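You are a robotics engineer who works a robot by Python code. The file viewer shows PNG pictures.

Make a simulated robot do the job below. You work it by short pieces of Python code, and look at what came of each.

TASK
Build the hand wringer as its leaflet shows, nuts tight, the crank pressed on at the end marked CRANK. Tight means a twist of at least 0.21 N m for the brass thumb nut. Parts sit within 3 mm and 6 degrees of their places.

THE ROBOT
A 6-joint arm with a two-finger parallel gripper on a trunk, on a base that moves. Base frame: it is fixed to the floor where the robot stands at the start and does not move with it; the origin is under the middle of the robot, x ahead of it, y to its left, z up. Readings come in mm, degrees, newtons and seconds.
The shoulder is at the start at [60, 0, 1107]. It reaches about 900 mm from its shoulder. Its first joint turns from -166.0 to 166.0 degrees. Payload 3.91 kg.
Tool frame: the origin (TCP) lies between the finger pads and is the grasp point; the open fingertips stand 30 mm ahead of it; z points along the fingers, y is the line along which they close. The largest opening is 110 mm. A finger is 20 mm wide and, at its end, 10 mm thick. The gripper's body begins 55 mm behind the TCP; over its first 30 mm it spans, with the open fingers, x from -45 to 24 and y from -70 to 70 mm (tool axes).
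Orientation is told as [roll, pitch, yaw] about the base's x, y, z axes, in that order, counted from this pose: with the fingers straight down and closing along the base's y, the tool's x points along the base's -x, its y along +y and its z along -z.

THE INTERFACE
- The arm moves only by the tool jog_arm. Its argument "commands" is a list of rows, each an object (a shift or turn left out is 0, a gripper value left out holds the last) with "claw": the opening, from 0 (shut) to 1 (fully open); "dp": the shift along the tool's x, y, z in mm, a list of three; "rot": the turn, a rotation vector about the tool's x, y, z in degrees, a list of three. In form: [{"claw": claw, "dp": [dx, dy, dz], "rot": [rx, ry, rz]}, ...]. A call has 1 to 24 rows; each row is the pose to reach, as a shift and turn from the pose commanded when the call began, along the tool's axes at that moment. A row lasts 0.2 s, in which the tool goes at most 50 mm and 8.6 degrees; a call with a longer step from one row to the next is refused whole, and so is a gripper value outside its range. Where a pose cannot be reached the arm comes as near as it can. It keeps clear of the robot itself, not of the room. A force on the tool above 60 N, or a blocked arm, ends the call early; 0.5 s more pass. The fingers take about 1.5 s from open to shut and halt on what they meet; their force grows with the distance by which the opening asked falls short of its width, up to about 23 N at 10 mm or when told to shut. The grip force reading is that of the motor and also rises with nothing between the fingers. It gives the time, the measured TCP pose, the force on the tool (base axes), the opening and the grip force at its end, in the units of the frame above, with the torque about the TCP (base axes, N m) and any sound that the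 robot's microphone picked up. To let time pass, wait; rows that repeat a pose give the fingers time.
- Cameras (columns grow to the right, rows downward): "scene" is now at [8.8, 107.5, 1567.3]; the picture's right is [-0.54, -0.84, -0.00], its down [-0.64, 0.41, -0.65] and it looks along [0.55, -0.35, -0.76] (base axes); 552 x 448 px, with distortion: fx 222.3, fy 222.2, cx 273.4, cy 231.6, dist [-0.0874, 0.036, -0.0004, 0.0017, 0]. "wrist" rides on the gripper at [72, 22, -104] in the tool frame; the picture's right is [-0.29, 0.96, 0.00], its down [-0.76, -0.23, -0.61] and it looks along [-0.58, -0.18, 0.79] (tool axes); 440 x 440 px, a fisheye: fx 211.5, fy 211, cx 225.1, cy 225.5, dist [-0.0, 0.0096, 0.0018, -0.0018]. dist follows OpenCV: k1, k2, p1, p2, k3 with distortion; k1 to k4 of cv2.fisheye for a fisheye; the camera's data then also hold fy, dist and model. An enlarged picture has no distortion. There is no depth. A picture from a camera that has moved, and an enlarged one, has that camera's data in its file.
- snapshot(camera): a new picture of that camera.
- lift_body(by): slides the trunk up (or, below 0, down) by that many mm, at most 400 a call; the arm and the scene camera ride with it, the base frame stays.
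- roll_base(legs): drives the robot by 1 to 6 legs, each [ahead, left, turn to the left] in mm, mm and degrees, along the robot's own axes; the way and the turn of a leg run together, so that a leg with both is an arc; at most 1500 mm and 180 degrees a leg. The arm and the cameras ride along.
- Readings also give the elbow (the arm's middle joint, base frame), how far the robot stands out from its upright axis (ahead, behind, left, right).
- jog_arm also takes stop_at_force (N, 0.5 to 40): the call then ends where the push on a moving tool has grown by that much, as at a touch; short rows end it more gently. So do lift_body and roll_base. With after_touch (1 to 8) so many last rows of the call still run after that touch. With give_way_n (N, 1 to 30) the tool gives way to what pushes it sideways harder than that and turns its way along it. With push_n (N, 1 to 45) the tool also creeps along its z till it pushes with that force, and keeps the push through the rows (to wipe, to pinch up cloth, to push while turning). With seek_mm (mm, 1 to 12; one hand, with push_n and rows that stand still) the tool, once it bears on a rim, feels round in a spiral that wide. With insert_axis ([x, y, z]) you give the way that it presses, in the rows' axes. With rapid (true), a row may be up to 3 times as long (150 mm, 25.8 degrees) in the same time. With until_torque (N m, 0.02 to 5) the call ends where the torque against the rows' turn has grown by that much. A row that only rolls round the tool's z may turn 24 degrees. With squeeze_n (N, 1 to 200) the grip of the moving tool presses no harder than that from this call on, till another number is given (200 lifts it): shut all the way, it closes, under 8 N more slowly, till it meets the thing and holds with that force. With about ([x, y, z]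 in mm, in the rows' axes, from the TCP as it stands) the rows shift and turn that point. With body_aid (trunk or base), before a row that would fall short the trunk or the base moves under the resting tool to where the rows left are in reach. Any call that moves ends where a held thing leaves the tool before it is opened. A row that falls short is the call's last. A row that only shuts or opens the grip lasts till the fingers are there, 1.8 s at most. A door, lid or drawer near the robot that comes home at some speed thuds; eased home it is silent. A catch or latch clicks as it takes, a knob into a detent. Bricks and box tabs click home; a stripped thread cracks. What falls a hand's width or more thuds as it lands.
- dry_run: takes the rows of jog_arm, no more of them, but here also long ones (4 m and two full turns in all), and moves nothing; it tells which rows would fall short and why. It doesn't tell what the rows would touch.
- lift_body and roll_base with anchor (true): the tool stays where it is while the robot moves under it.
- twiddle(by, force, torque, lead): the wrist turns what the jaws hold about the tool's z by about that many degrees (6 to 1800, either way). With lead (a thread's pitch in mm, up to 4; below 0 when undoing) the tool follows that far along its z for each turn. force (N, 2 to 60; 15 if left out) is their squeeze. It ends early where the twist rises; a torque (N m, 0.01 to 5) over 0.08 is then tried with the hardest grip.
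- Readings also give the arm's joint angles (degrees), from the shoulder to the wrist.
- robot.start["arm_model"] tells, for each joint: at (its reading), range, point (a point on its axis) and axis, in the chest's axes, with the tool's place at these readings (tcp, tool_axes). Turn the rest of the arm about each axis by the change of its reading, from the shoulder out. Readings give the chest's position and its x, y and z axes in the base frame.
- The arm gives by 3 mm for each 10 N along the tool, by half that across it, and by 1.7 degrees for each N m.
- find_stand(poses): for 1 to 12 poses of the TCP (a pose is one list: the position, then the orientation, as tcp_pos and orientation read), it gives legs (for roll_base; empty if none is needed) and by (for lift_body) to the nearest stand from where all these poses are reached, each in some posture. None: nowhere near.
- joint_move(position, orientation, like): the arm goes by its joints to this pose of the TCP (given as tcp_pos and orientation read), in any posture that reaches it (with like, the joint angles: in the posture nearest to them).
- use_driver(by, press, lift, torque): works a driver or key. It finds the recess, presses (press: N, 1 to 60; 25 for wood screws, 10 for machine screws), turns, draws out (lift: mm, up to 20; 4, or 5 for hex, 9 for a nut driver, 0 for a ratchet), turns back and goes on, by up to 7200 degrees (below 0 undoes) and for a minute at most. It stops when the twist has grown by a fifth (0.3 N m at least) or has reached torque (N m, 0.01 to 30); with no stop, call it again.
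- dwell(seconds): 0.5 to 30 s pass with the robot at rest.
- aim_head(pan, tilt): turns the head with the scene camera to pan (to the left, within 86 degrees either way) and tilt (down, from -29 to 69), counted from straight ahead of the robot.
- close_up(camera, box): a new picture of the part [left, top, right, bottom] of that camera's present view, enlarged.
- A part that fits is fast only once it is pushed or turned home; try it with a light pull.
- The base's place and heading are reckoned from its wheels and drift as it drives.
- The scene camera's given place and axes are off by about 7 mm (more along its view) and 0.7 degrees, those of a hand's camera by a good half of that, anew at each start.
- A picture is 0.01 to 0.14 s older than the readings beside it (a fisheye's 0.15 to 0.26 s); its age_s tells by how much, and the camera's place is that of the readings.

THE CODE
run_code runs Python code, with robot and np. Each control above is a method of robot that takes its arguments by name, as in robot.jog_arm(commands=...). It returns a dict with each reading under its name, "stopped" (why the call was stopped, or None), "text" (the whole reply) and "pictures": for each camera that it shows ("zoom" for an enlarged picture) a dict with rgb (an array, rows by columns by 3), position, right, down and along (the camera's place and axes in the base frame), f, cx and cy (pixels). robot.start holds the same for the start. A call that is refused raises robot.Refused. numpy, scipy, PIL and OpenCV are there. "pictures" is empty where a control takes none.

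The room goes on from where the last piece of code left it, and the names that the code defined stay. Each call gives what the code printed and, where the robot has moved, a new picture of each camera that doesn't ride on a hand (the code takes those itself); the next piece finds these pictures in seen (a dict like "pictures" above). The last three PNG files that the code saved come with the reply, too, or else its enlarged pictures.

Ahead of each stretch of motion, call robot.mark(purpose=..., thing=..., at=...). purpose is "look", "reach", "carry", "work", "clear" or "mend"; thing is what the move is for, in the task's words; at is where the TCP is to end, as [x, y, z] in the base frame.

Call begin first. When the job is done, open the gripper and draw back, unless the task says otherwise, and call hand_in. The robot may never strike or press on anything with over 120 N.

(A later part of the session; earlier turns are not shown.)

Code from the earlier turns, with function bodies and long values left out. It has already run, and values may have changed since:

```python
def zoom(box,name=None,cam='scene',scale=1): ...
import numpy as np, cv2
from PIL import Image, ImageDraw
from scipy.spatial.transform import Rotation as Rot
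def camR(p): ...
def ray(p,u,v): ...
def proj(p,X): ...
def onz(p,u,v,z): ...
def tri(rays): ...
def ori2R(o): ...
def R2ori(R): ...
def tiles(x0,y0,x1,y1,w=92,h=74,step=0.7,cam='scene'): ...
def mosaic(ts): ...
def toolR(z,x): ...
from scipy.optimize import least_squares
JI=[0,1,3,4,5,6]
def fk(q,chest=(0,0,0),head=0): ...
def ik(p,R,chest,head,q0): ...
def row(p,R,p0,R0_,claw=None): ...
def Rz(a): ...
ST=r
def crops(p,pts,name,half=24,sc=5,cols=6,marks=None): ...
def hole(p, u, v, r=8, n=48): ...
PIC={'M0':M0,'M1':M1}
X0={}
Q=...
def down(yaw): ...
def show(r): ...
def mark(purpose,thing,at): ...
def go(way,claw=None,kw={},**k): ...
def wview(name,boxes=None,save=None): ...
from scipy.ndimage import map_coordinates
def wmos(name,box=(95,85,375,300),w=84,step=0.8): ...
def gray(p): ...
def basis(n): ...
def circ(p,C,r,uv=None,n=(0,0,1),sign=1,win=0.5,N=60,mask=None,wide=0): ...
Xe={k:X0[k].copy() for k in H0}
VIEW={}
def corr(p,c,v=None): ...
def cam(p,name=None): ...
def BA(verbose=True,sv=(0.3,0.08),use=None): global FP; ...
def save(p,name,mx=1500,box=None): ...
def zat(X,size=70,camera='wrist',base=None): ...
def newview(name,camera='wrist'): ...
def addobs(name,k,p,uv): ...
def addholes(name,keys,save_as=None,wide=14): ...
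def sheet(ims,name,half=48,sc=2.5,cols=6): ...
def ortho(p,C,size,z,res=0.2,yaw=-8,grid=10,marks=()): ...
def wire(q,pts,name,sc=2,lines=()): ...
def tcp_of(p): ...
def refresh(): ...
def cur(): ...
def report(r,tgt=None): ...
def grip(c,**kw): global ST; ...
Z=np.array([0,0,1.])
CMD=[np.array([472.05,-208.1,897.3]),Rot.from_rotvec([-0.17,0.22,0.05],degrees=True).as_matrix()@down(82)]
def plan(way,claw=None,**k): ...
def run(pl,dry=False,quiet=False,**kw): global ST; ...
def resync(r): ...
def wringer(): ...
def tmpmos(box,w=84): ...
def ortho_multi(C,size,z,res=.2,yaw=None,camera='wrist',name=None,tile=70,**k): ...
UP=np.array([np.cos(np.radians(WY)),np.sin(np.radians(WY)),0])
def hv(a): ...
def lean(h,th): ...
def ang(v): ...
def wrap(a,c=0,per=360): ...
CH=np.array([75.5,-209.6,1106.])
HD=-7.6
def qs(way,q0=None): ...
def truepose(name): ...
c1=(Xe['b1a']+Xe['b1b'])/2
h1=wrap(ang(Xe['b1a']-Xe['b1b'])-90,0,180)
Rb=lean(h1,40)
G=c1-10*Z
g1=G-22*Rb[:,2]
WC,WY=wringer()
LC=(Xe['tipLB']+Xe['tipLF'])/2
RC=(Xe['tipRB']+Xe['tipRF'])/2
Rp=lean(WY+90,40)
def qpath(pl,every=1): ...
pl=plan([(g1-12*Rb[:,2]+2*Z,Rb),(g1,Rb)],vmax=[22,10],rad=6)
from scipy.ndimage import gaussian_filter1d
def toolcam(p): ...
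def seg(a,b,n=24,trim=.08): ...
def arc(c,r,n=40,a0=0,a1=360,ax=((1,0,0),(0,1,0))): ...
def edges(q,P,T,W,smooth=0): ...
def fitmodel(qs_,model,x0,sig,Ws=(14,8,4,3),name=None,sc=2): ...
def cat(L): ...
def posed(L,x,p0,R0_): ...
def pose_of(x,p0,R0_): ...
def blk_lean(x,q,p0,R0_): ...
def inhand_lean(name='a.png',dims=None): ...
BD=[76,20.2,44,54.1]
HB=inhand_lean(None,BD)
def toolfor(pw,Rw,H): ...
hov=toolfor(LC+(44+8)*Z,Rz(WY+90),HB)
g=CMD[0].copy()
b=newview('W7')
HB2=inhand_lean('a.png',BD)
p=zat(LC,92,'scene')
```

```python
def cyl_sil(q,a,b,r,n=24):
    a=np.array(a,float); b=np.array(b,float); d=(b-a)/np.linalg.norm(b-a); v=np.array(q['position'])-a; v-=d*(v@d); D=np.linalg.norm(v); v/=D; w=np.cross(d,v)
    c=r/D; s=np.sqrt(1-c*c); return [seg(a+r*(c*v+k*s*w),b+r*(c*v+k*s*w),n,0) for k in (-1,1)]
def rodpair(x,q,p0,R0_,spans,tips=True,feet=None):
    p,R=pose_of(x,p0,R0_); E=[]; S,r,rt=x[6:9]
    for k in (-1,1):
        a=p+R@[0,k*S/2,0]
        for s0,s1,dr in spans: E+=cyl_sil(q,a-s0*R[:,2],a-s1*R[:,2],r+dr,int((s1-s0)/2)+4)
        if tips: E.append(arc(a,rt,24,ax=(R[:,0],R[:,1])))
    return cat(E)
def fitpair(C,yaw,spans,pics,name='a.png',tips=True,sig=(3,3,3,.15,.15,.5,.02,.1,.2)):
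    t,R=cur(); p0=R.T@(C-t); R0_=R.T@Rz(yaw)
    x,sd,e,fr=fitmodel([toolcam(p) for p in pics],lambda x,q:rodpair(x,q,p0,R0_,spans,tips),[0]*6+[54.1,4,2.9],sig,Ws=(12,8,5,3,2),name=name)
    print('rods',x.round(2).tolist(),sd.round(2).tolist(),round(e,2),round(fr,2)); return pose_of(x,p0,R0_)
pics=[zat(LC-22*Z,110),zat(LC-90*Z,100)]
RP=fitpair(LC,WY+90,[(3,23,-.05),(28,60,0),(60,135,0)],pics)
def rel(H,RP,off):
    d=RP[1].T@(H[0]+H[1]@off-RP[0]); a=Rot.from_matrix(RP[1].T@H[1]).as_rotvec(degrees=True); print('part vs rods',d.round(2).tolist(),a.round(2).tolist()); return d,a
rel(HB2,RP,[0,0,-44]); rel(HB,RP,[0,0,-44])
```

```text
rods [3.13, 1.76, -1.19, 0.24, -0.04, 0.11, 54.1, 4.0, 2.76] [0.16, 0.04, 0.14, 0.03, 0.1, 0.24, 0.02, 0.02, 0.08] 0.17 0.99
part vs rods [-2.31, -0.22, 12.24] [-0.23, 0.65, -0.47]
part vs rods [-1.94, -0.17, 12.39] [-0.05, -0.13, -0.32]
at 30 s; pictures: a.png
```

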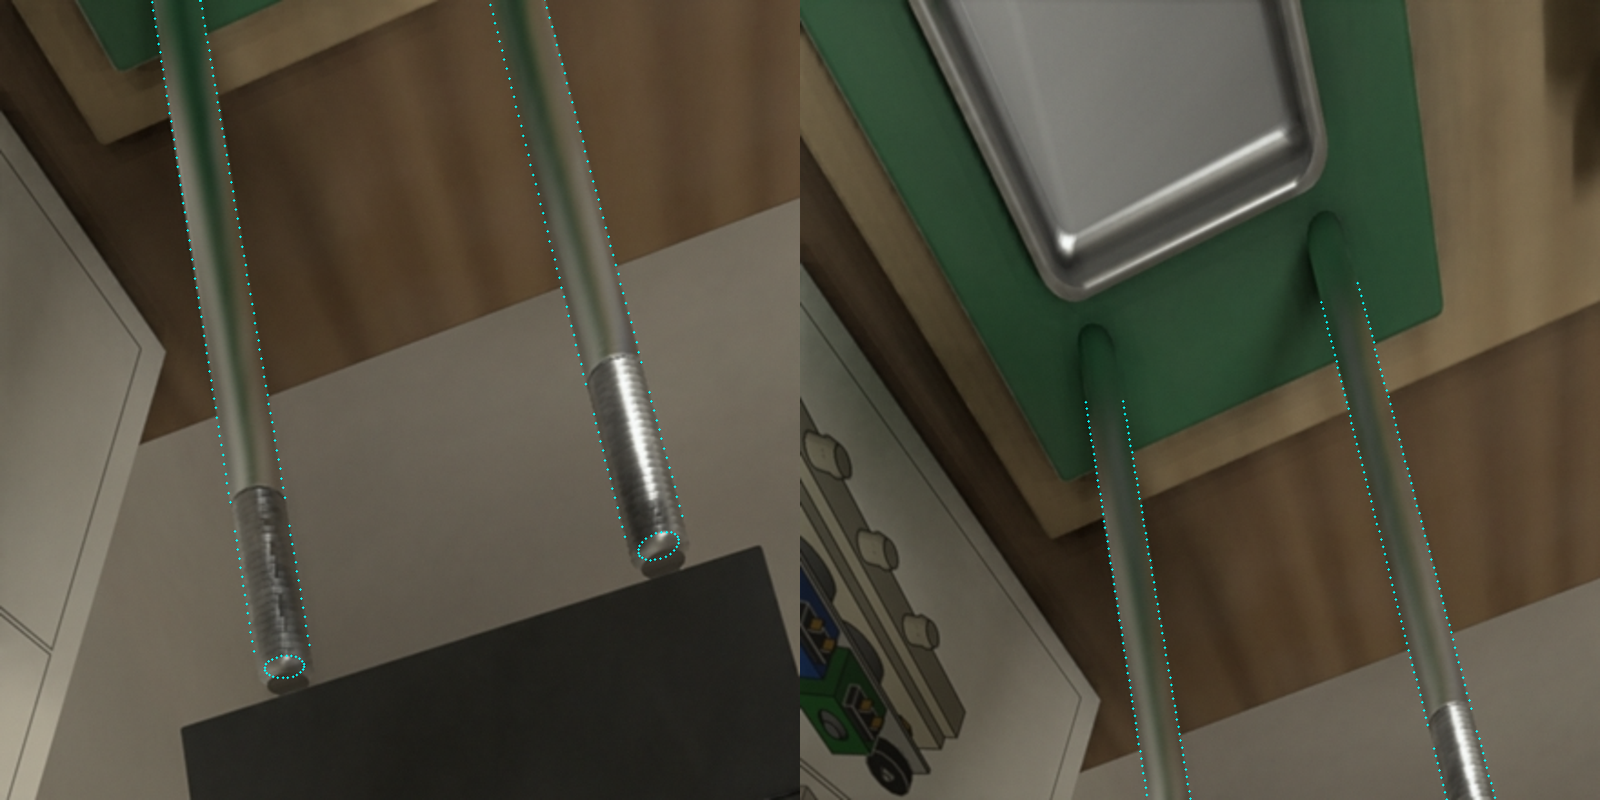

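```python
t,R=cur(); C=t+R@RP[0]+3.0*Z
def fitpair(C,yaw,spans,pics,name='a.png',tips=True,sig=(3,3,3,.15,.15,.5,.02,.1,.2),Ws=(12,8,5,3,2)):
    t,R=cur(); p0=R.T@(C-t); R0_=R.T@Rz(yaw)
    x,sd,e,fr=fitmodel([toolcam(p) for p in pics],lambda x,q:rodpair(x,q,p0,R0_,spans,tips),[0]*6+[54.1,4,2.9],sig,Ws=Ws,name=name)
    print('rods',x.round(2).tolist(),sd.round(2).tolist(),round(e,2),round(fr,2)); return pose_of(x,p0,R0_)
RP=fitpair(C,WY+90,[(3,23,-.05),(28,60,0),(60,135,0)],pics,Ws=(4,3,2))
rel(HB2,RP,[0,0,-44])
tips=[t+R@(RP[0]+RP[1]@[0,k*27.05,0]) for k in (-1,1)]; print(tips)
cor=[t+R@(HB2[0]+HB2[1]@[i*10.1,38,-44]) for i in (-1,1)]
ps=zat(tips[1],46,'scene'); wire(cam(ps),tips+cor,'b.png')
```

```text
rods [0.06, -0.02, -0.39, 0.25, 0.0, 0.06, 54.1, 4.0, 2.86] [0.15, 0.04, 0.12, 0.03, 0.1, 0.2, 0.02, 0.02, 0.06] 0.18 1.0
part vs rods [-2.38, -0.22, 9.62] [-0.24, 0.61, -0.43]
[array([ 773.6,   17.3, 1031.6]), array([ 720. ,   25. , 1031.8])]
at 30 s; pictures: a.png, b.png
```

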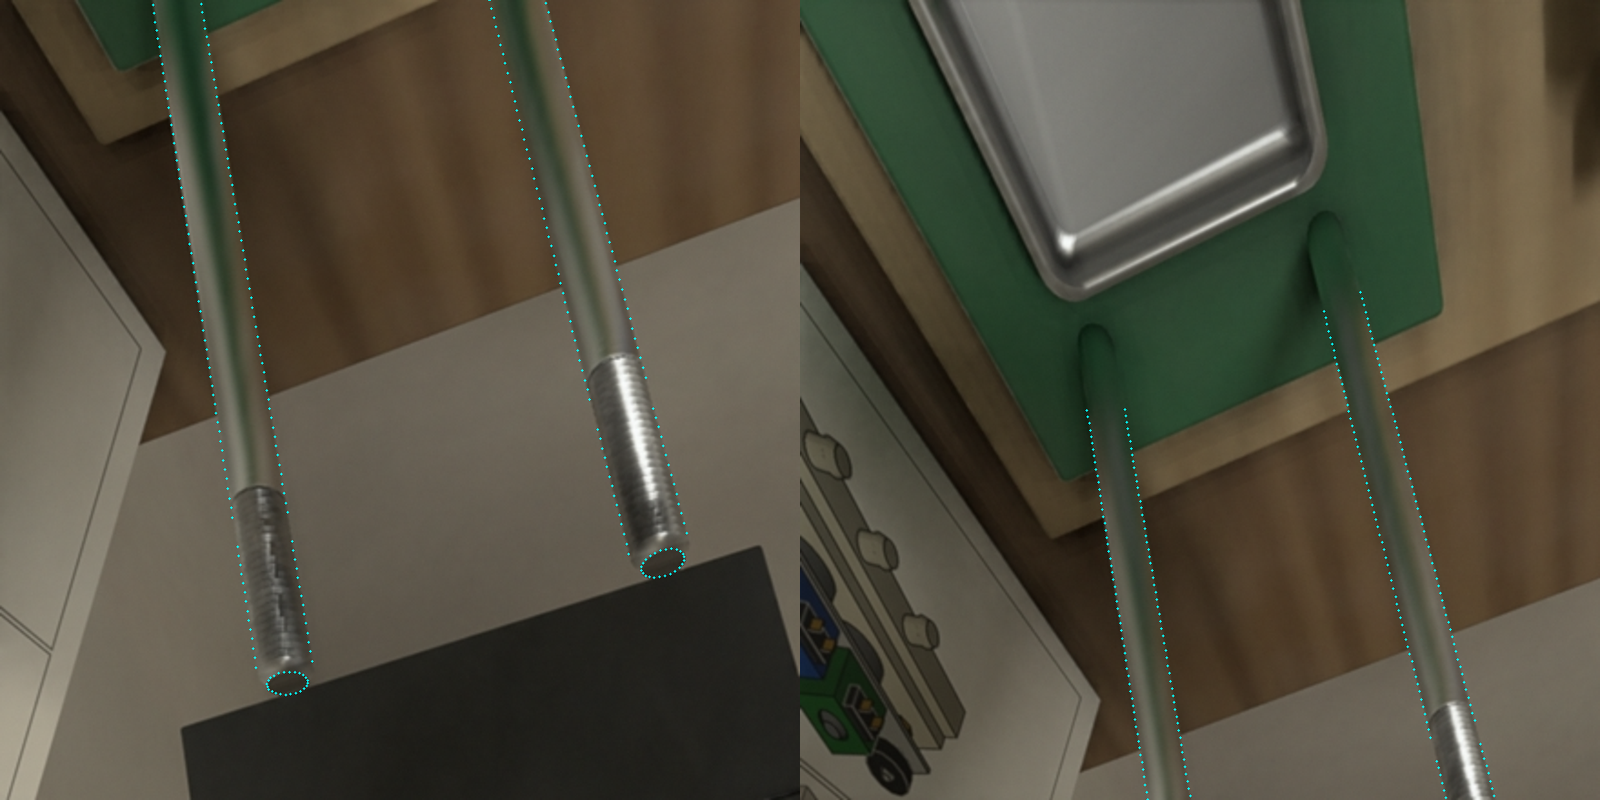

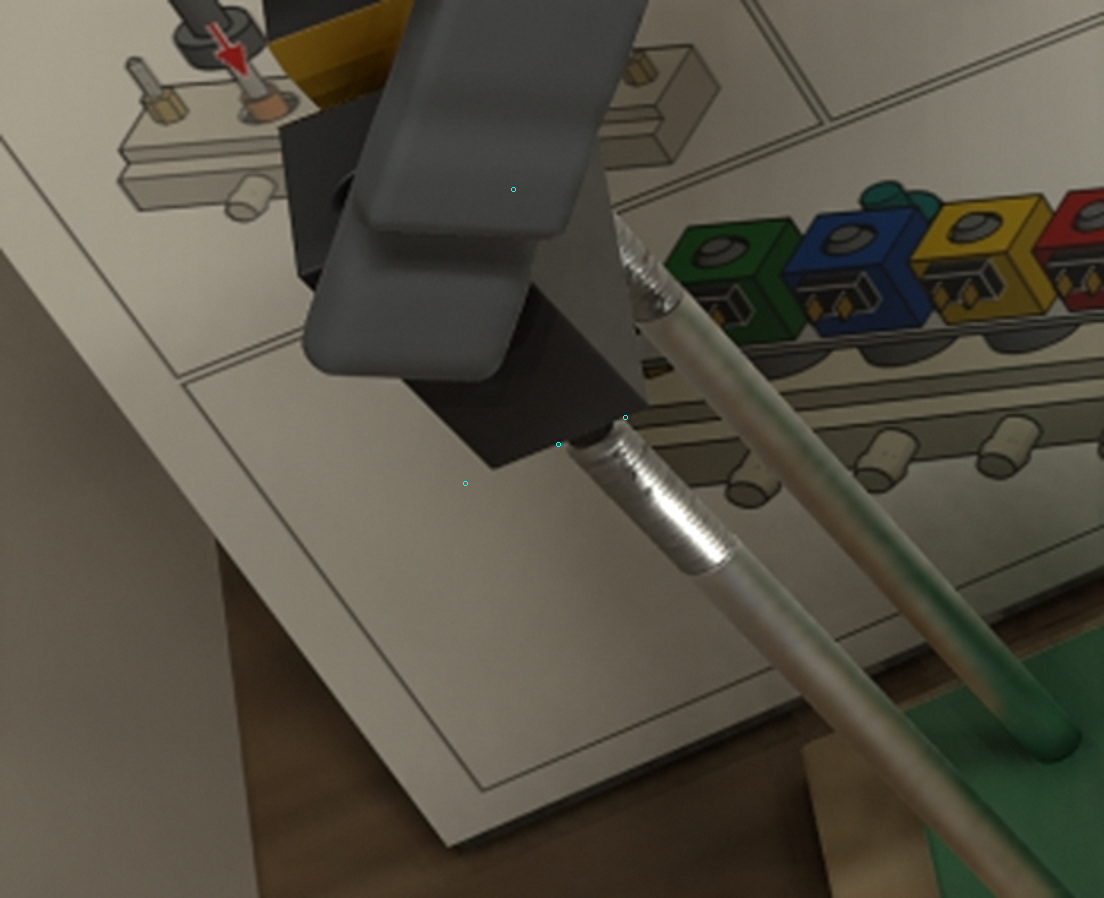

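```python
def aligned(H,RP,off,dz,bias=(0,0,0),krot=1.0):
    """commanded pose that puts the held part's point off at dz over the target frame RP (both in the present tool frame)"""
    dR=Rot.from_rotvec(krot*Rot.from_matrix(RP[1]@H[1].T).as_rotvec()).as_matrix()
    pt=H[0]+H[1]@np.array(off,float); goal=RP[0]+RP[1]@(np.array(bias,float)+[0,0,dz])
    dp=goal-dR@pt
    return CMD[0]+CMD[1]@dp,CMD[1]@dR
mark('carry','first bearing block',CMD[0]-165*Z)
A1=aligned(HB2,RP,[0,0,-44],3,bias=(-.3,0,0),krot=.7); A2=aligned(HB2,RP,[0,0,-44],-22,bias=(-.3,0,0),krot=.7)
AX=(A1[0]-A2[0])/25; print(AX.round(3).tolist())
r=run(plan([A1,A2],vmax=[3,4],rad=1,ease=False),stop_at_force=6)
```

```text
[0.001, 0.003, 1.0]
t 32.2 tcp [744.3, 5.4, 1062.1] ori [-0.64, -40.43, 82.26] err [-1.6, 0.4, 2.5] [0.07, -0.38, -0.08] F [2.5, 0.2, 0.1] T [-0.03, -0.09, -0.01] open 75.8 grip 22.7 stop: None q [-16, 55, 0, 51, 42, 66, -88] trunk 43.0
at 32 s; pictures: scene
```

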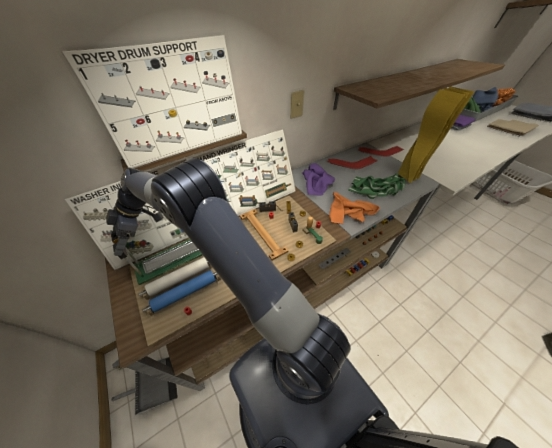

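```python
p,R=CMD; z0=cur()[0][2]
r=run(plan([(p-139*AX+[0.4,0,0],R)],vmax=6,ease=False),stop_at_force=10)
print('travel',z0-cur()[0][2])
b=newview('W8'); Image.fromarray(b['rgb']).resize((880,880),Image.LANCZOS).save('b.png')
p=zat(LC-110*Z,92,'scene'); wire(cam(p),[],'c.png')
```

```text
t 38.6 tcp [745.0, 4.6, 927.6] ori [-0.16, -40.15, 82.1] err [-1.1, -0.0, 6.9] [-0.16, 0.02, 0.06] F [0.9, -0.8, 1.6] T [-0.01, 0.05, -0.03] open 75.8 grip 22.6 stop: stopped in row 24: the force on the tool changed by as much as was asked; the commanded pose now lies on the row's line, as far along as the tool got q [-16, 66, 0, 54, 48, 57, -99] trunk 43.0
   > stopped in row 24: the force on the tool changed by as much as was asked; the commanded pose now lies on the row's line, as far along as the tool got
travel 134.535536239341
at 39 s; pictures: scene, b.png, c.png
```

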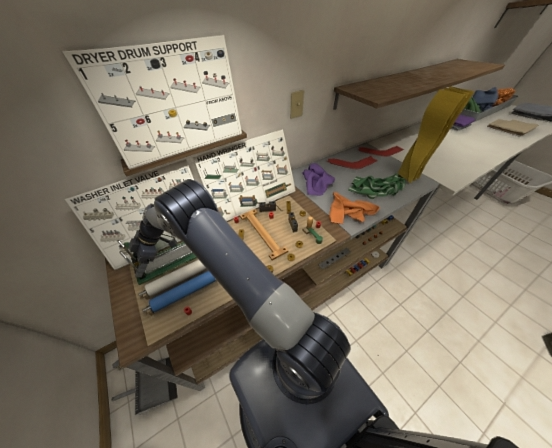

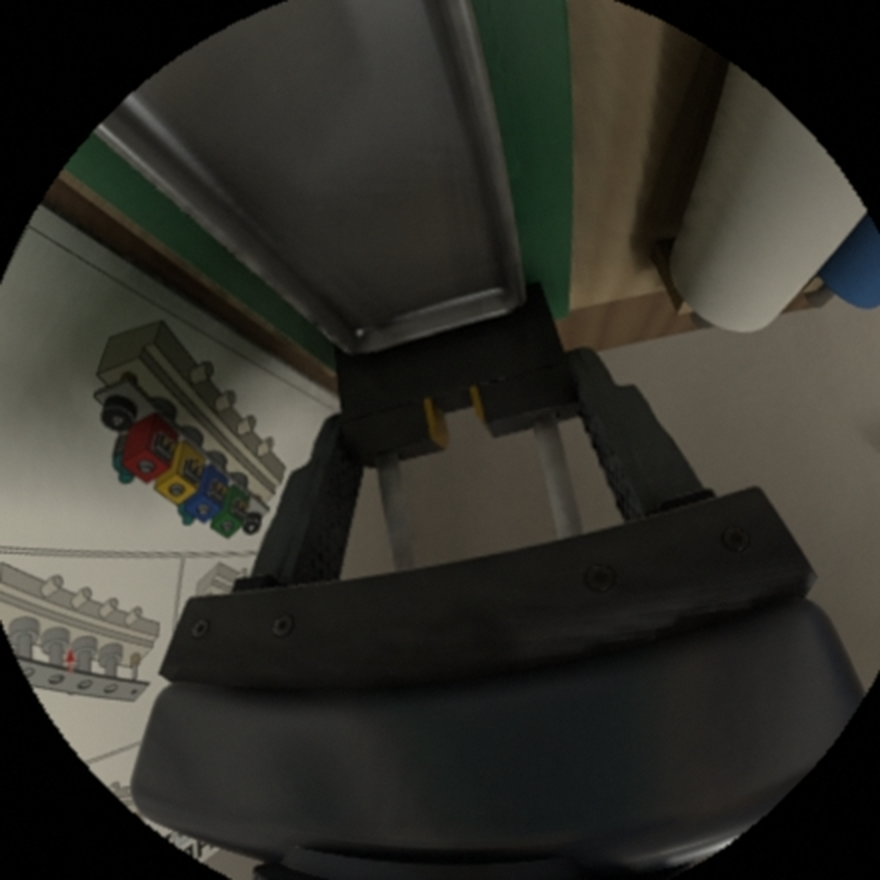

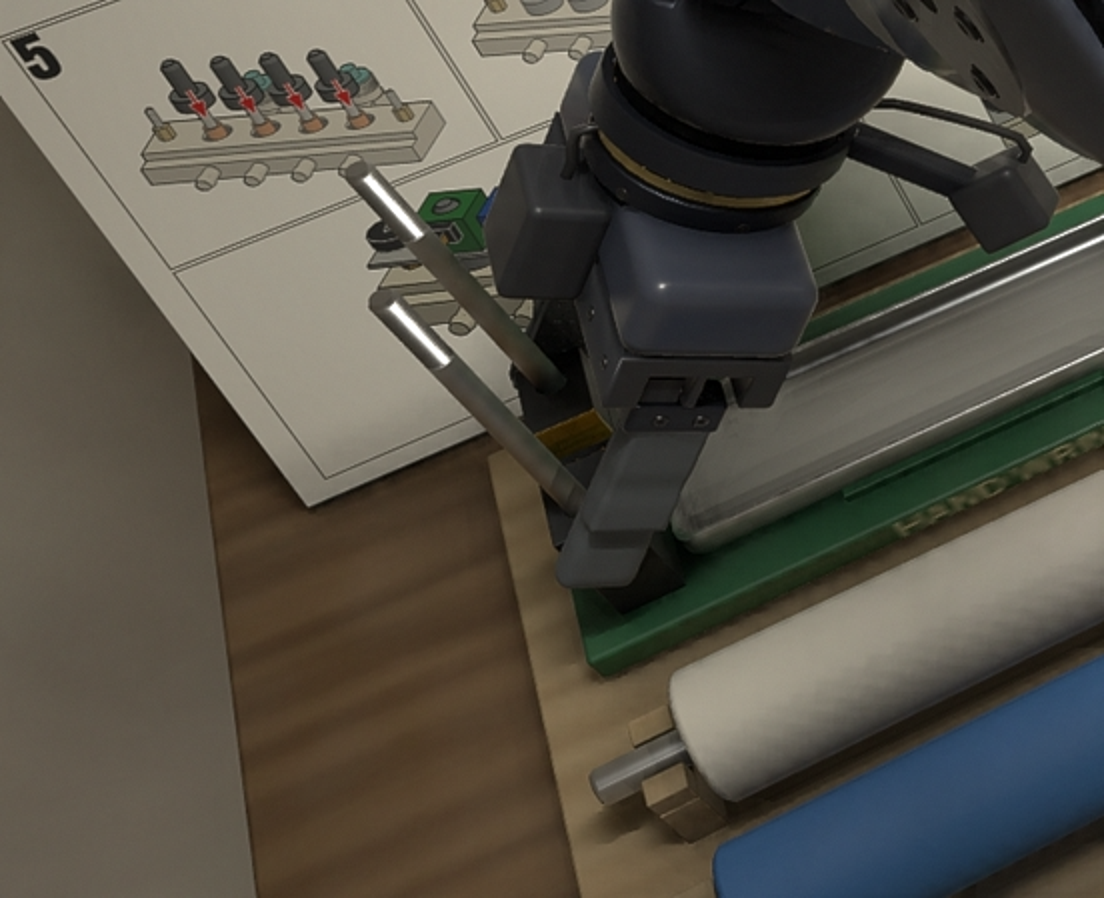

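```python
c2=(Xe['b2a']+Xe['b2b'])/2; h2=wrap(ang(Xe['b2a']-Xe['b2b'])-90,30,180); Rb=lean(h2,40); print(c2,h2)
G=c2-9.5*Z-1.5*hv(h2); g2=G-22*Rb[:,2]
p,R=CMD
mark('clear','first bearing block',p-50*R[:,2])
r=run([(p,R,0.80)],quiet=True)
mark('reach','second bearing block',g2)
pre=g2-38*Rb[:,2]+14*Z
way=[(p-52*R[:,2]+5*Z,R),(p-52*R[:,2]+30*Z-125*UP,R),(pre+[0,30,30],lean(h2+12,40)),(pre,Rb)]
qpath(plan(way))
r=go(way,claw=0.79,rad=[25,60,25],vmax=[25,42,42,22])
b=newview('W9'); Image.fromarray(b['rgb']).resize((880,880),Image.LANCZOS).save('b.png')
addholes('W9',['b2a','b2b','c1a','c1b','r2','barC','barD'],'a.png',wide=25)
sd=BA(sv=(0.9,0.15),verbose=False); print(VIEW['W9'].round(2).tolist(),truepose('W9')[0]-CMD[0])
ortho_multi(c2,(140,120),891,res=.15,yaw=h2,name='W9',marks=[c2]).save('c.png')
```

```text
[ 552.6 -283.4  905.2] 35.30647275024998
rows 14 max step [6.1 5.9 9.9 5.7 3.2 3.3] min [ -15.8   31.4   54.8   46.8   37.3 -132.8] max [ 23.3  64.2 115.7  76.1  59.  -99.1] err 0.0
t 43.4 tcp [518.2, -307.4, 956.8] ori [0.29, -40.32, 35.29] err [-1.6, -0.8, 1.1] [0.37, -0.13, 0.17] F [0.8, -0.6, 0.2] T [-0.01, 0.0, 0.01] open 87.8 grip 0.0 stop: None q [24, 35, 0, 116, 76, 38, -133] trunk 43.0
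b2a d [12.1  4.5] r 4.54 e 0.17
b2b d [12.7  4.1] r 4.54 e 0.27
c1a d [9.6 1.7] r 4.59 e 0.15
c1b d [8.4 0.8] r 4.62 e 0.21
r2 d [ 7.  -0.5] r 4.45 e 0.09
barC d [ 6.2 -0.6] r 4.96 e 0.10
barD d [ 5.3 -1.1] r 4.94 e 0.10
[0.32, -0.83, -0.53, -0.1, -0.1, -0.02] [-1.3 -1.7  0.6]
at 43 s; pictures: scene, b.png, a.png, c.png
```

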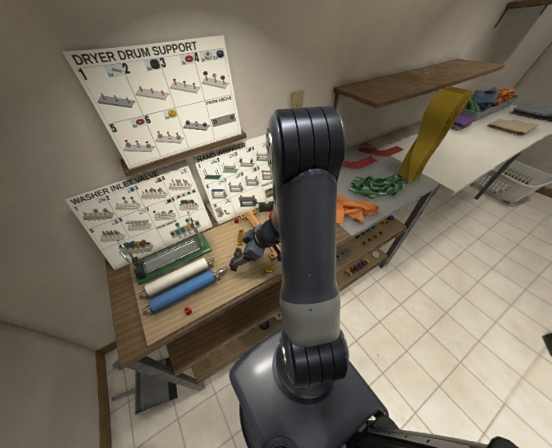

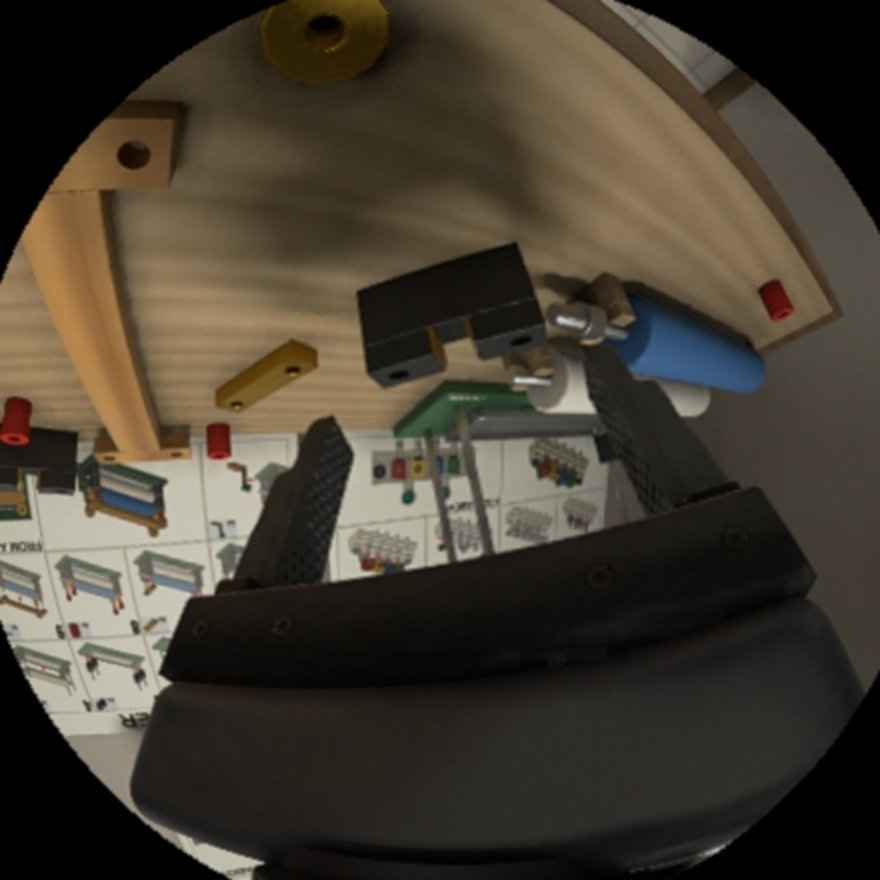

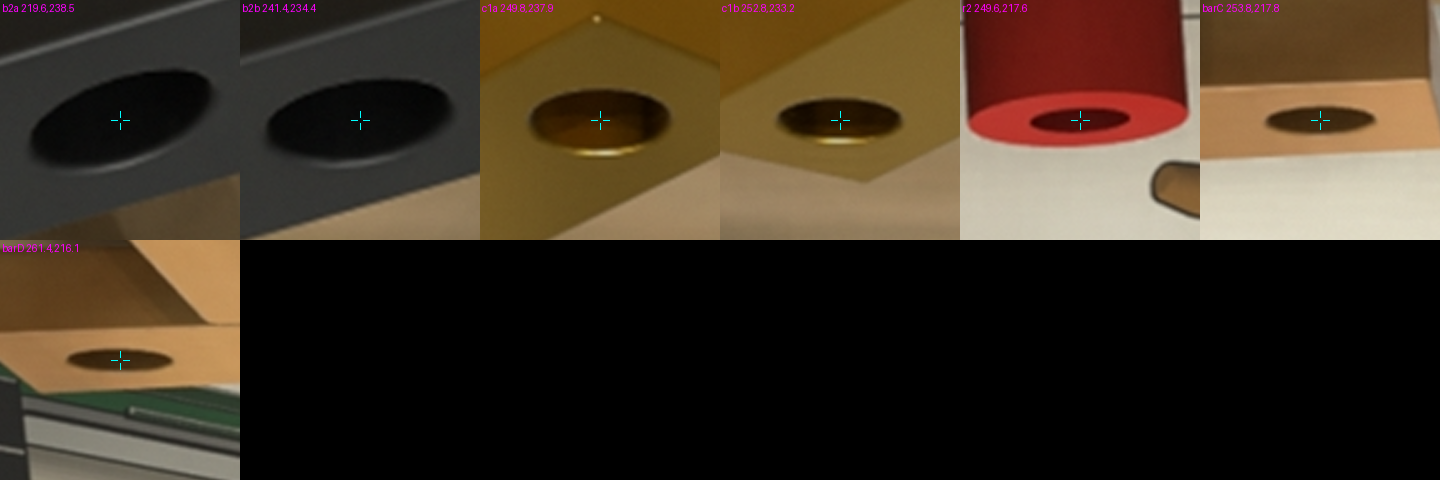

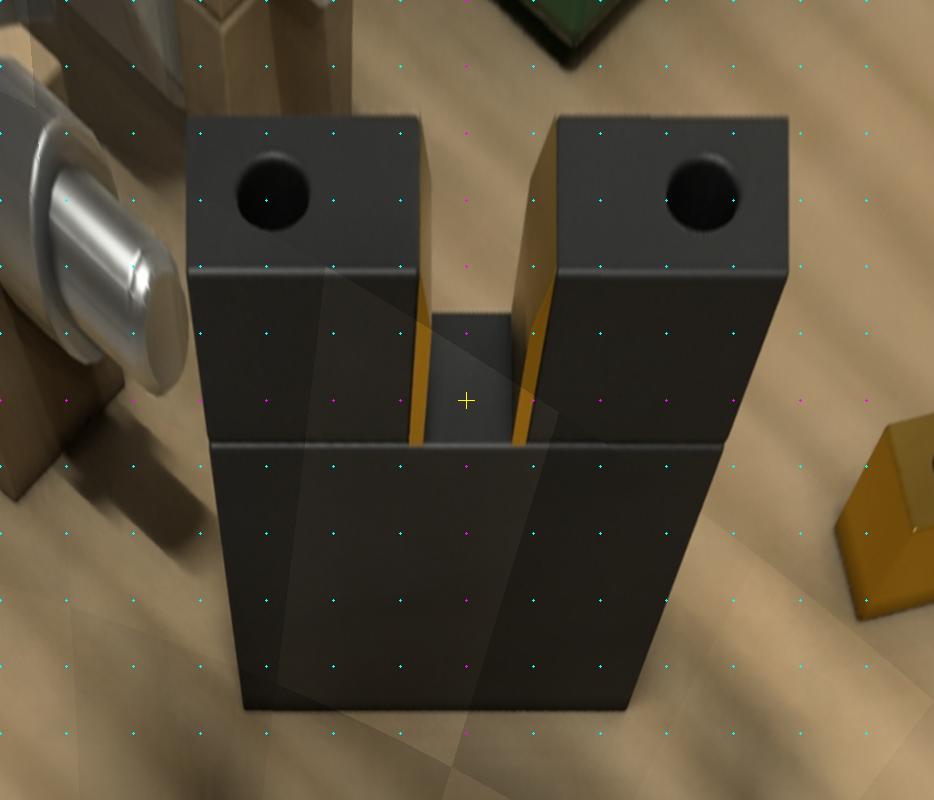

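```python
for k in ('wL','wR','bL','bR','hub','handle'):
    X0[k]=tri([ray(cam('M0'),*Q[k][0]),ray(cam('M1'),*Q[k][1])])[0]; print(k,X0[k])
def roller_model(x,q,c0,blue):
    c=c0+x[:3]; a=hv(x[3]-90); r,l,rs=x[4],x[5]/2,x[6]; E=cyl_sil(q,c-(l-6)*a,c+(l-6)*a,r,60)
    side=np.cross(Z,a); v=np.array(q['position'])-c; t0=np.degrees(np.arctan2(v[2],v@side))
    for s in (-1,1): E.append(arc(c+s*l*a,r-.5,24,t0-65,t0+65,ax=(side,Z)))
    E+=cyl_sil(q,c-(l+16)*a,c-(l+26)*a,rs,8)
    E+=cyl_sil(q,c+(l+(40 if blue else 16))*a,c+(l+(50 if blue else 26))*a,rs,8)
    return cat(E)
def sub(q,X,half):
    u,v=proj(q,X).round().astype(int); u0=max(0,u-half[0]); v0=max(0,v-half[1]); o={k:q[k] for k in q if k not in('g','rgb')}; o['rgb']=q['rgb'][v0:v+half[1],u0:u+half[0]].copy(); o['cx']=q['cx']-u0; o['cy']=q['cy']-v0; return o
ROL={}
for nm,c0 in (('white',(X0['wL']+X0['wR'])/2),('blue',X0['bL']+138*(X0['bR']-X0['bL'])/np.linalg.norm(X0['bR']-X0['bL']))):
    x,sd,e,fr=fitmodel([sub(cam(v),c0,(300,180)) for v in ('M0','M1')],lambda x,q:roller_model(x,q,c0,nm=='blue'),[0,0,0,WY,21,216,5],[4,4,4,1,2,6,1],Ws=(10,6,4,3,2),name='a.png' if nm=='white' else 'b.png',sc=1.5)
    print(nm,c0+x[:3],x.round(2).tolist(),sd.round(2).tolist(),e,fr); ROL[nm]=(c0+x[:3],x[3:])
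pe=zat(X0['bR'],60); wire(cam(pe,'W9'),[ROL['blue'][0]+s*hv(ROL['blue'][1][0]-90) for s in (150,155,160,165)],'c.png')
```

```text
wL [645.1  54.3 890.7]
wR [ 607.4 -220.7  887.3]
bL [581.3  63.4 890.9]
bR [ 537.8 -235.5  890.2]
hub [ 416.8 -590.   884.2]
handle [ 485.5 -601.6  941.3]
white [627.5 -83.  887.2] [1.28, 0.26, -1.82, -8.18, 22.08, 218.78, 2.52] [0.4, 0.09, 0.48, 0.05, 0.05, 0.24, 0.15] 0.011846145126097147 0.9825
blue [565.1 -73.8 886.2] [3.74, -0.7, -4.35, -8.1, 22.91, 219.18, 1.55] [0.36, 0.09, 0.5, 0.05, 0.06, 0.23, 0.13] 0.24570246007152963 1.0
at 43 s; pictures: a.png, b.png, c.png
```

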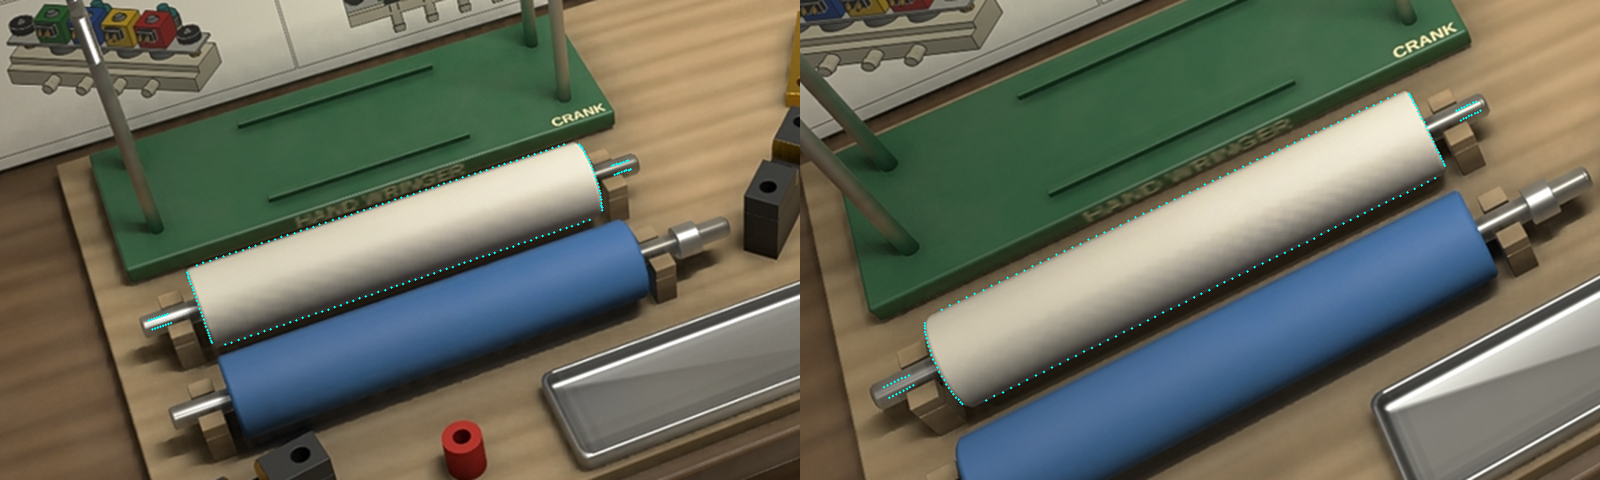

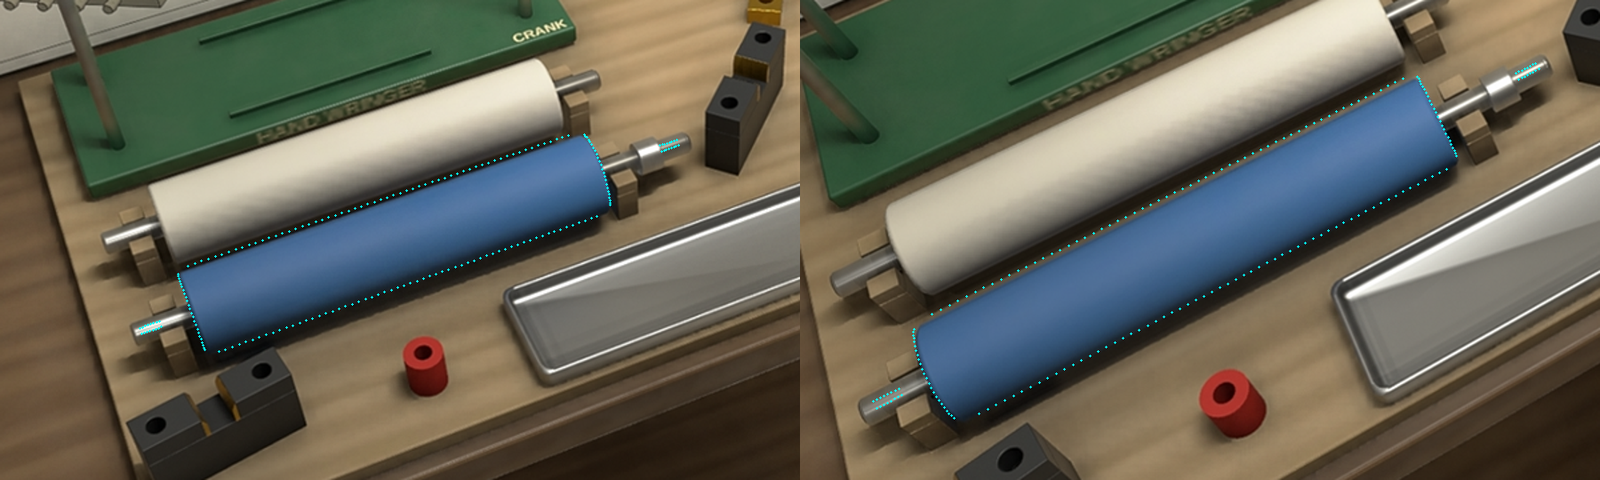

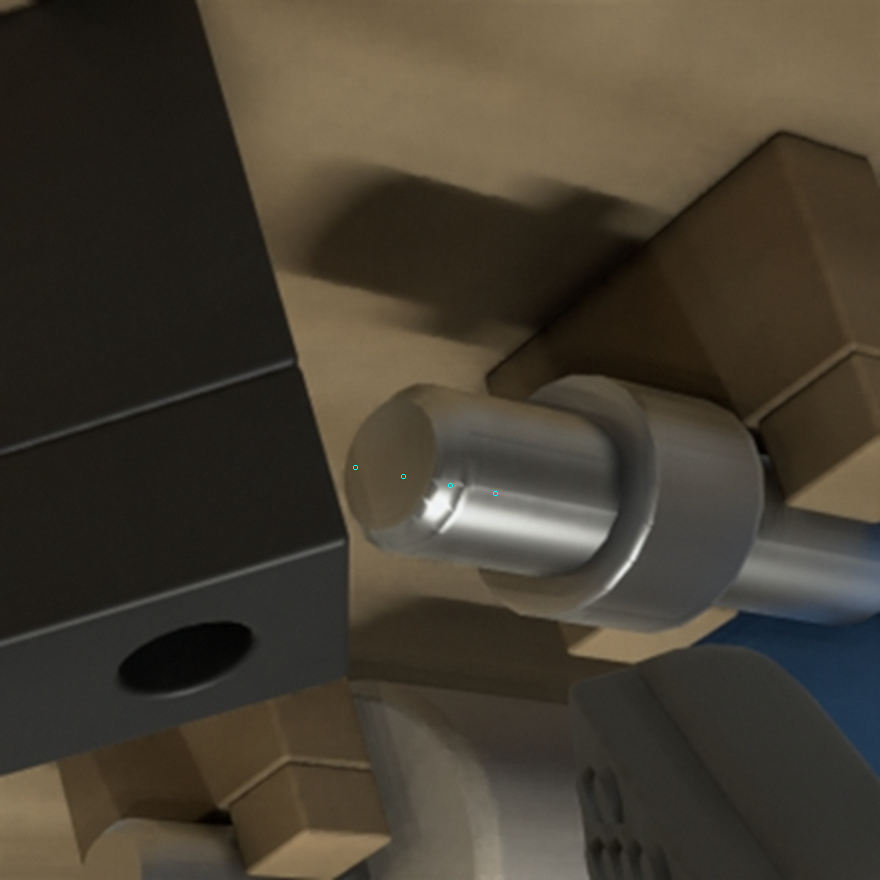

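```python
def sync(name):
    t,R=truepose(name); CMD[:]=[t,R]
sync('W9')
c2=(Xe['b2a']+Xe['b2b'])/2; h2=wrap(ang(Xe['b2a']-Xe['b2b'])-90,30,180); Rb=lean(h2,40)
G=c2-10*Z-1.0*hv(h2); g2=G-22*Rb[:,2]
mark('reach','second bearing block',g2)
pl=plan([(g2-12*Rb[:,2]+3*Z,Rb),(g2,Rb)],vmax=[20,9],rad=6); pl.append((g2,Rb,0.0))
r=run(pl)
assert 73<r['opening']<78 and not r['stopped']
HB=inhand_lean(None,BD)
WC,WY=wringer(); LC=(Xe['tipLB']+Xe['tipLF'])/2; RC=(Xe['tipRB']+Xe['tipRF'])/2
hov=toolfor(RC+(44+9)*Z,Rz(WY+90),HB)
mark('carry','second bearing block',hov[0]-164*Z)
g=CMD[0].copy()
way=[(g+60*Z-8*hv(h2),Rb),(np.array([610,-280,1100]),lean(60,40)),(hov[0]+25*Z,hov[1]),hov]
qpath(plan(way))
r=go(way,vmax=[26,42,36,14],rad=[40,50,20])
b=newview('W10'); Image.fromarray(b['rgb']).resize((880,880),Image.LANCZOS).save('b.png')
HB2=inhand_lean(None,BD)
pics=[zat(RC-22*Z,110),zat(RC-90*Z,100)]
RP=fitpair(RC,WY+90,[(3,23,-.05),(28,60,0),(60,135,0)],pics,tips=False,name=None)
t,R=cur(); RP=fitpair(t+R@RP[0]+1*Z,WY+90,[(3,23,-.05),(28,60,0),(60,135,0)],pics,Ws=(5,3,2))
rel(HB2,RP,[0,0,-44])
```

```text
t 45.8 tcp [540.8, -291.1, 911.4] ori [0.13, -39.64, 34.97] err [0.9, 0.7, -1.1] [-0.12, 0.35, -0.22] F [-1.9, 1.0, 1.5] T [0.0, -0.02, -0.03] open 76.0 grip 23.2 stop: None q [19, 43, 0, 114, 88, 34, -142] trunk 43.0
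[0.8, -0.19, 0.61, 0.13, -0.64, 0.27, 76.0, 20.2, 44.0, 54.1] [0.24, 0.09, 0.08, 0.14, 0.26, 0.4, 0.01, 0.01, 0.01, 0.01] 0.22 1.0
rows 10 max step [ 2.8  6.6 11.  12.6  8.5 12.1] min [   7.4   29.4   54.4   39.4   35.2 -136.6] max [  19.8   49.6  114.    82.3   83.8 -103.1] err 0.0
t 49.1 tcp [712.3, -237.9, 1087.2] ori [0.1, -39.52, 81.4] err [2.1, -0.4, -2.8] [0.18, 0.18, -0.01] F [0.3, 0.5, -1.1] T [0.01, 0.01, 0.0] open 76.0 grip 23.3 stop: None q [7, 50, 0, 56, 40, 82, -105] trunk 43.0
[1.23, -0.13, 0.64, 0.11, -0.19, 0.35, 76.0, 20.2, 44.0, 54.1] [0.25, 0.09, 0.08, 0.15, 0.27, 0.44, 0.01, 0.01, 0.01, 0.01] 0.21 1.0
rods [0.67, -2.01, -0.01, 0.23, 0.06, 0.0, 54.1, 4.03, 2.9] [0.22, 0.04, 3.0, 0.03, 0.11, 0.46, 0.02, 0.02, 0.2] 0.18 1.0
rods [0.02, 0.0, -1.26, 0.23, 0.06, -0.02, 54.1, 4.03, 2.85] [0.16, 0.04, 0.12, 0.03, 0.1, 0.22, 0.02, 0.02, 0.07] 0.2 1.0
part vs rods [-0.57, 0.11, 6.56] [-0.04, 0.22, 0.08]
at 49 s; pictures: scene, b.png, a.png
```

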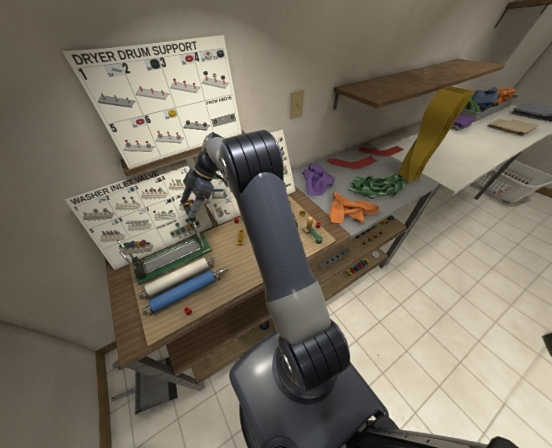

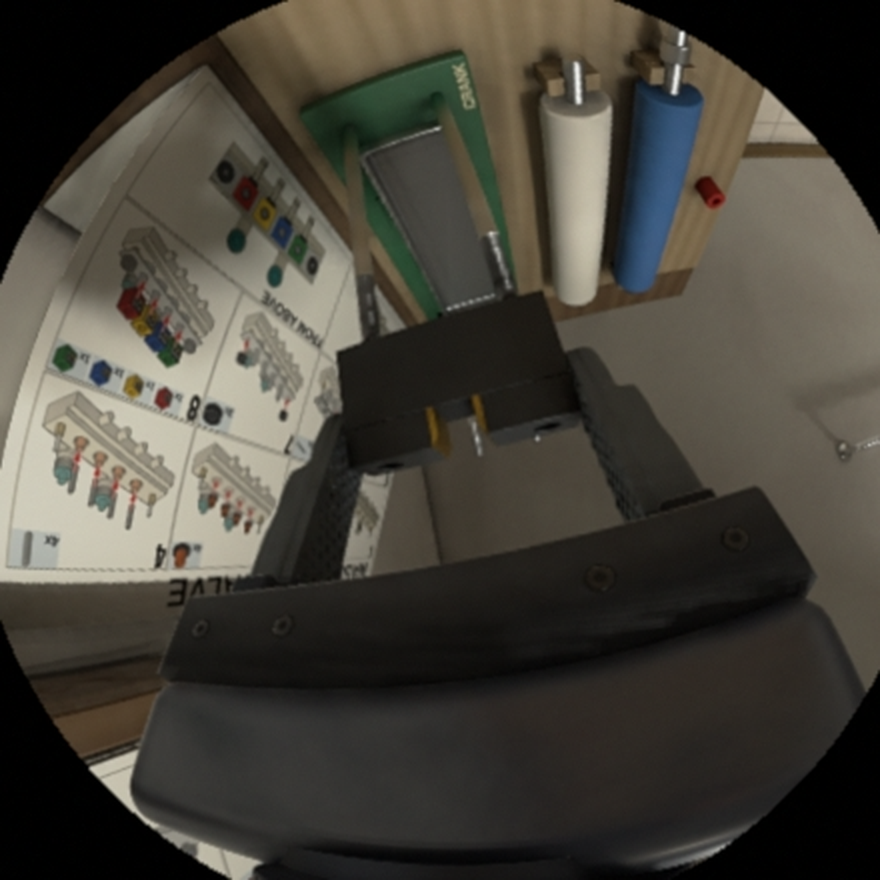

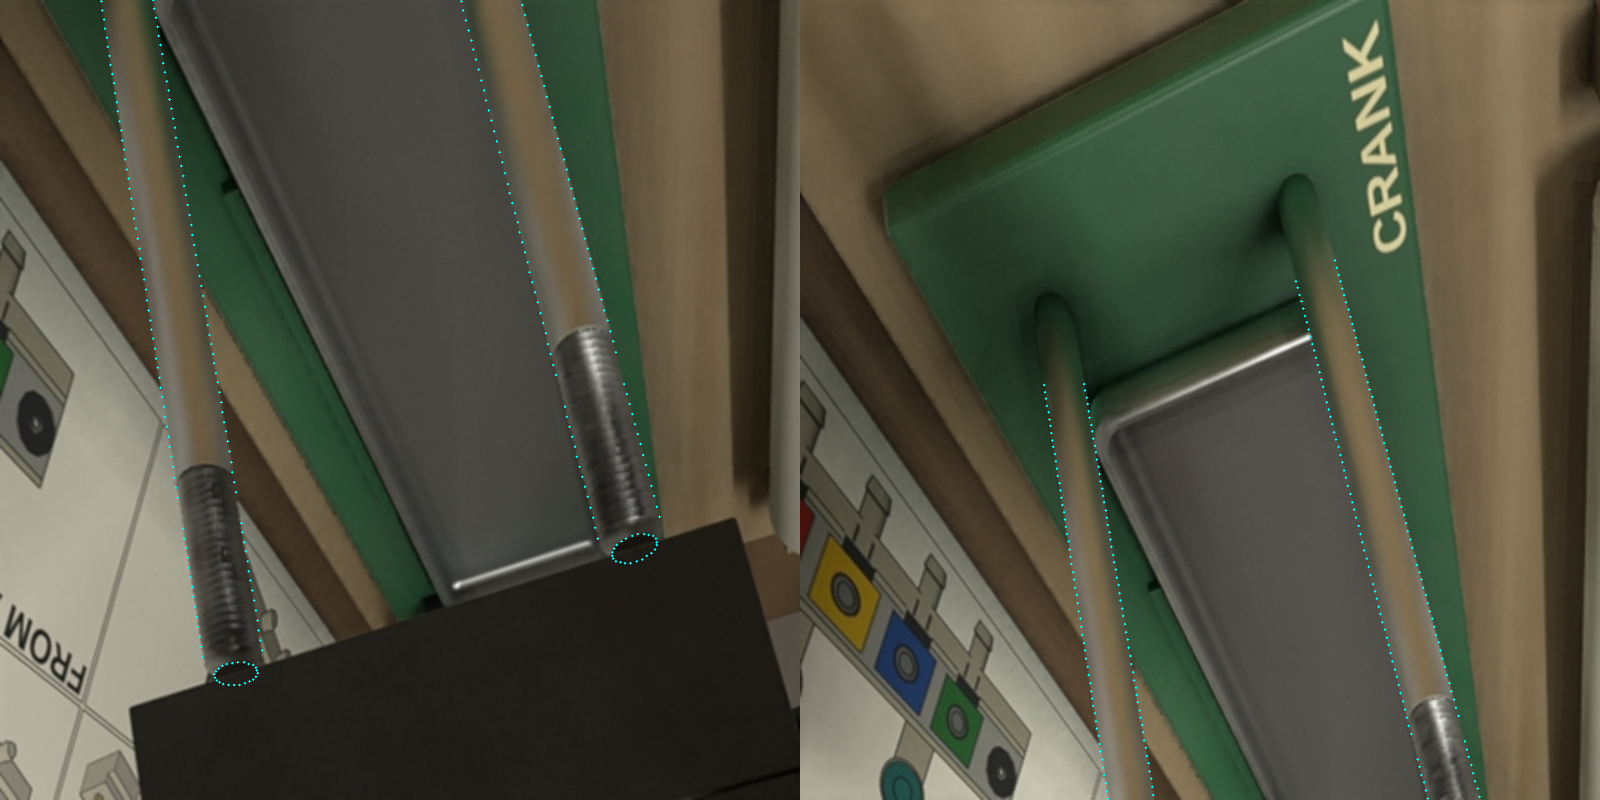

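```python
def slide(H,RP,off,depth,bias=(0,0,0),stop=8,first=12,krot=.7,top=2.5):
    A=lambda dz: aligned(H,RP,off,dz,bias=bias,krot=krot)
    zs=[top,top-2,top-4.5,top-7.5,top-11]; n=int(np.ceil((depth+zs[-1]-4)/9)); zs+=list(np.linspace(zs[-1],-depth+4,n+1)[1:])+[-depth+1,-depth-2,-depth-5]
    d0=(RP[1].T@(H[0]+H[1]@np.array(off,float)-RP[0]))[2]; z0=cur()[0][2]
    r=run([(*A(z),None) for z in zs][-24:] if len(zs)<=24 else [(*A(z),None) for z in zs],stop_at_force=stop)
    print('depth reached %.1f of %.1f'%(z0-cur()[0][2]-d0,depth)); return r
mark('carry','second bearing block',CMD[0]-163*Z)
r=slide(HB2,RP,[0,0,-44],156,bias=(-.2,0,0))
p=zat(RC-110*Z,92,'scene'); wire(cam(p),[],'c.png')
```

```text
t 57.2 tcp [710.6, -236.7, 925.5] ori [0.04, -39.61, 81.55] err [0.4, 1.2, 3.0] [0.11, 0.12, 0.15] F [0.7, -0.2, 0.6] T [0.07, 0.01, 0.03] open 76.0 grip 23.3 stop: stopped in row 24: the force on the tool changed by as much as was asked; the commanded pose now lies on the row's line, as far along as the tool got q [7, 63, 0, 60, 43, 68, -117] trunk 43.0
   > stopped in row 24: the force on the tool changed by as much as was asked; the commanded pose now lies on the row's line, as far along as the tool got
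depth reached 155.2 of 156.0
at 57 s; pictures: scene, c.png
```

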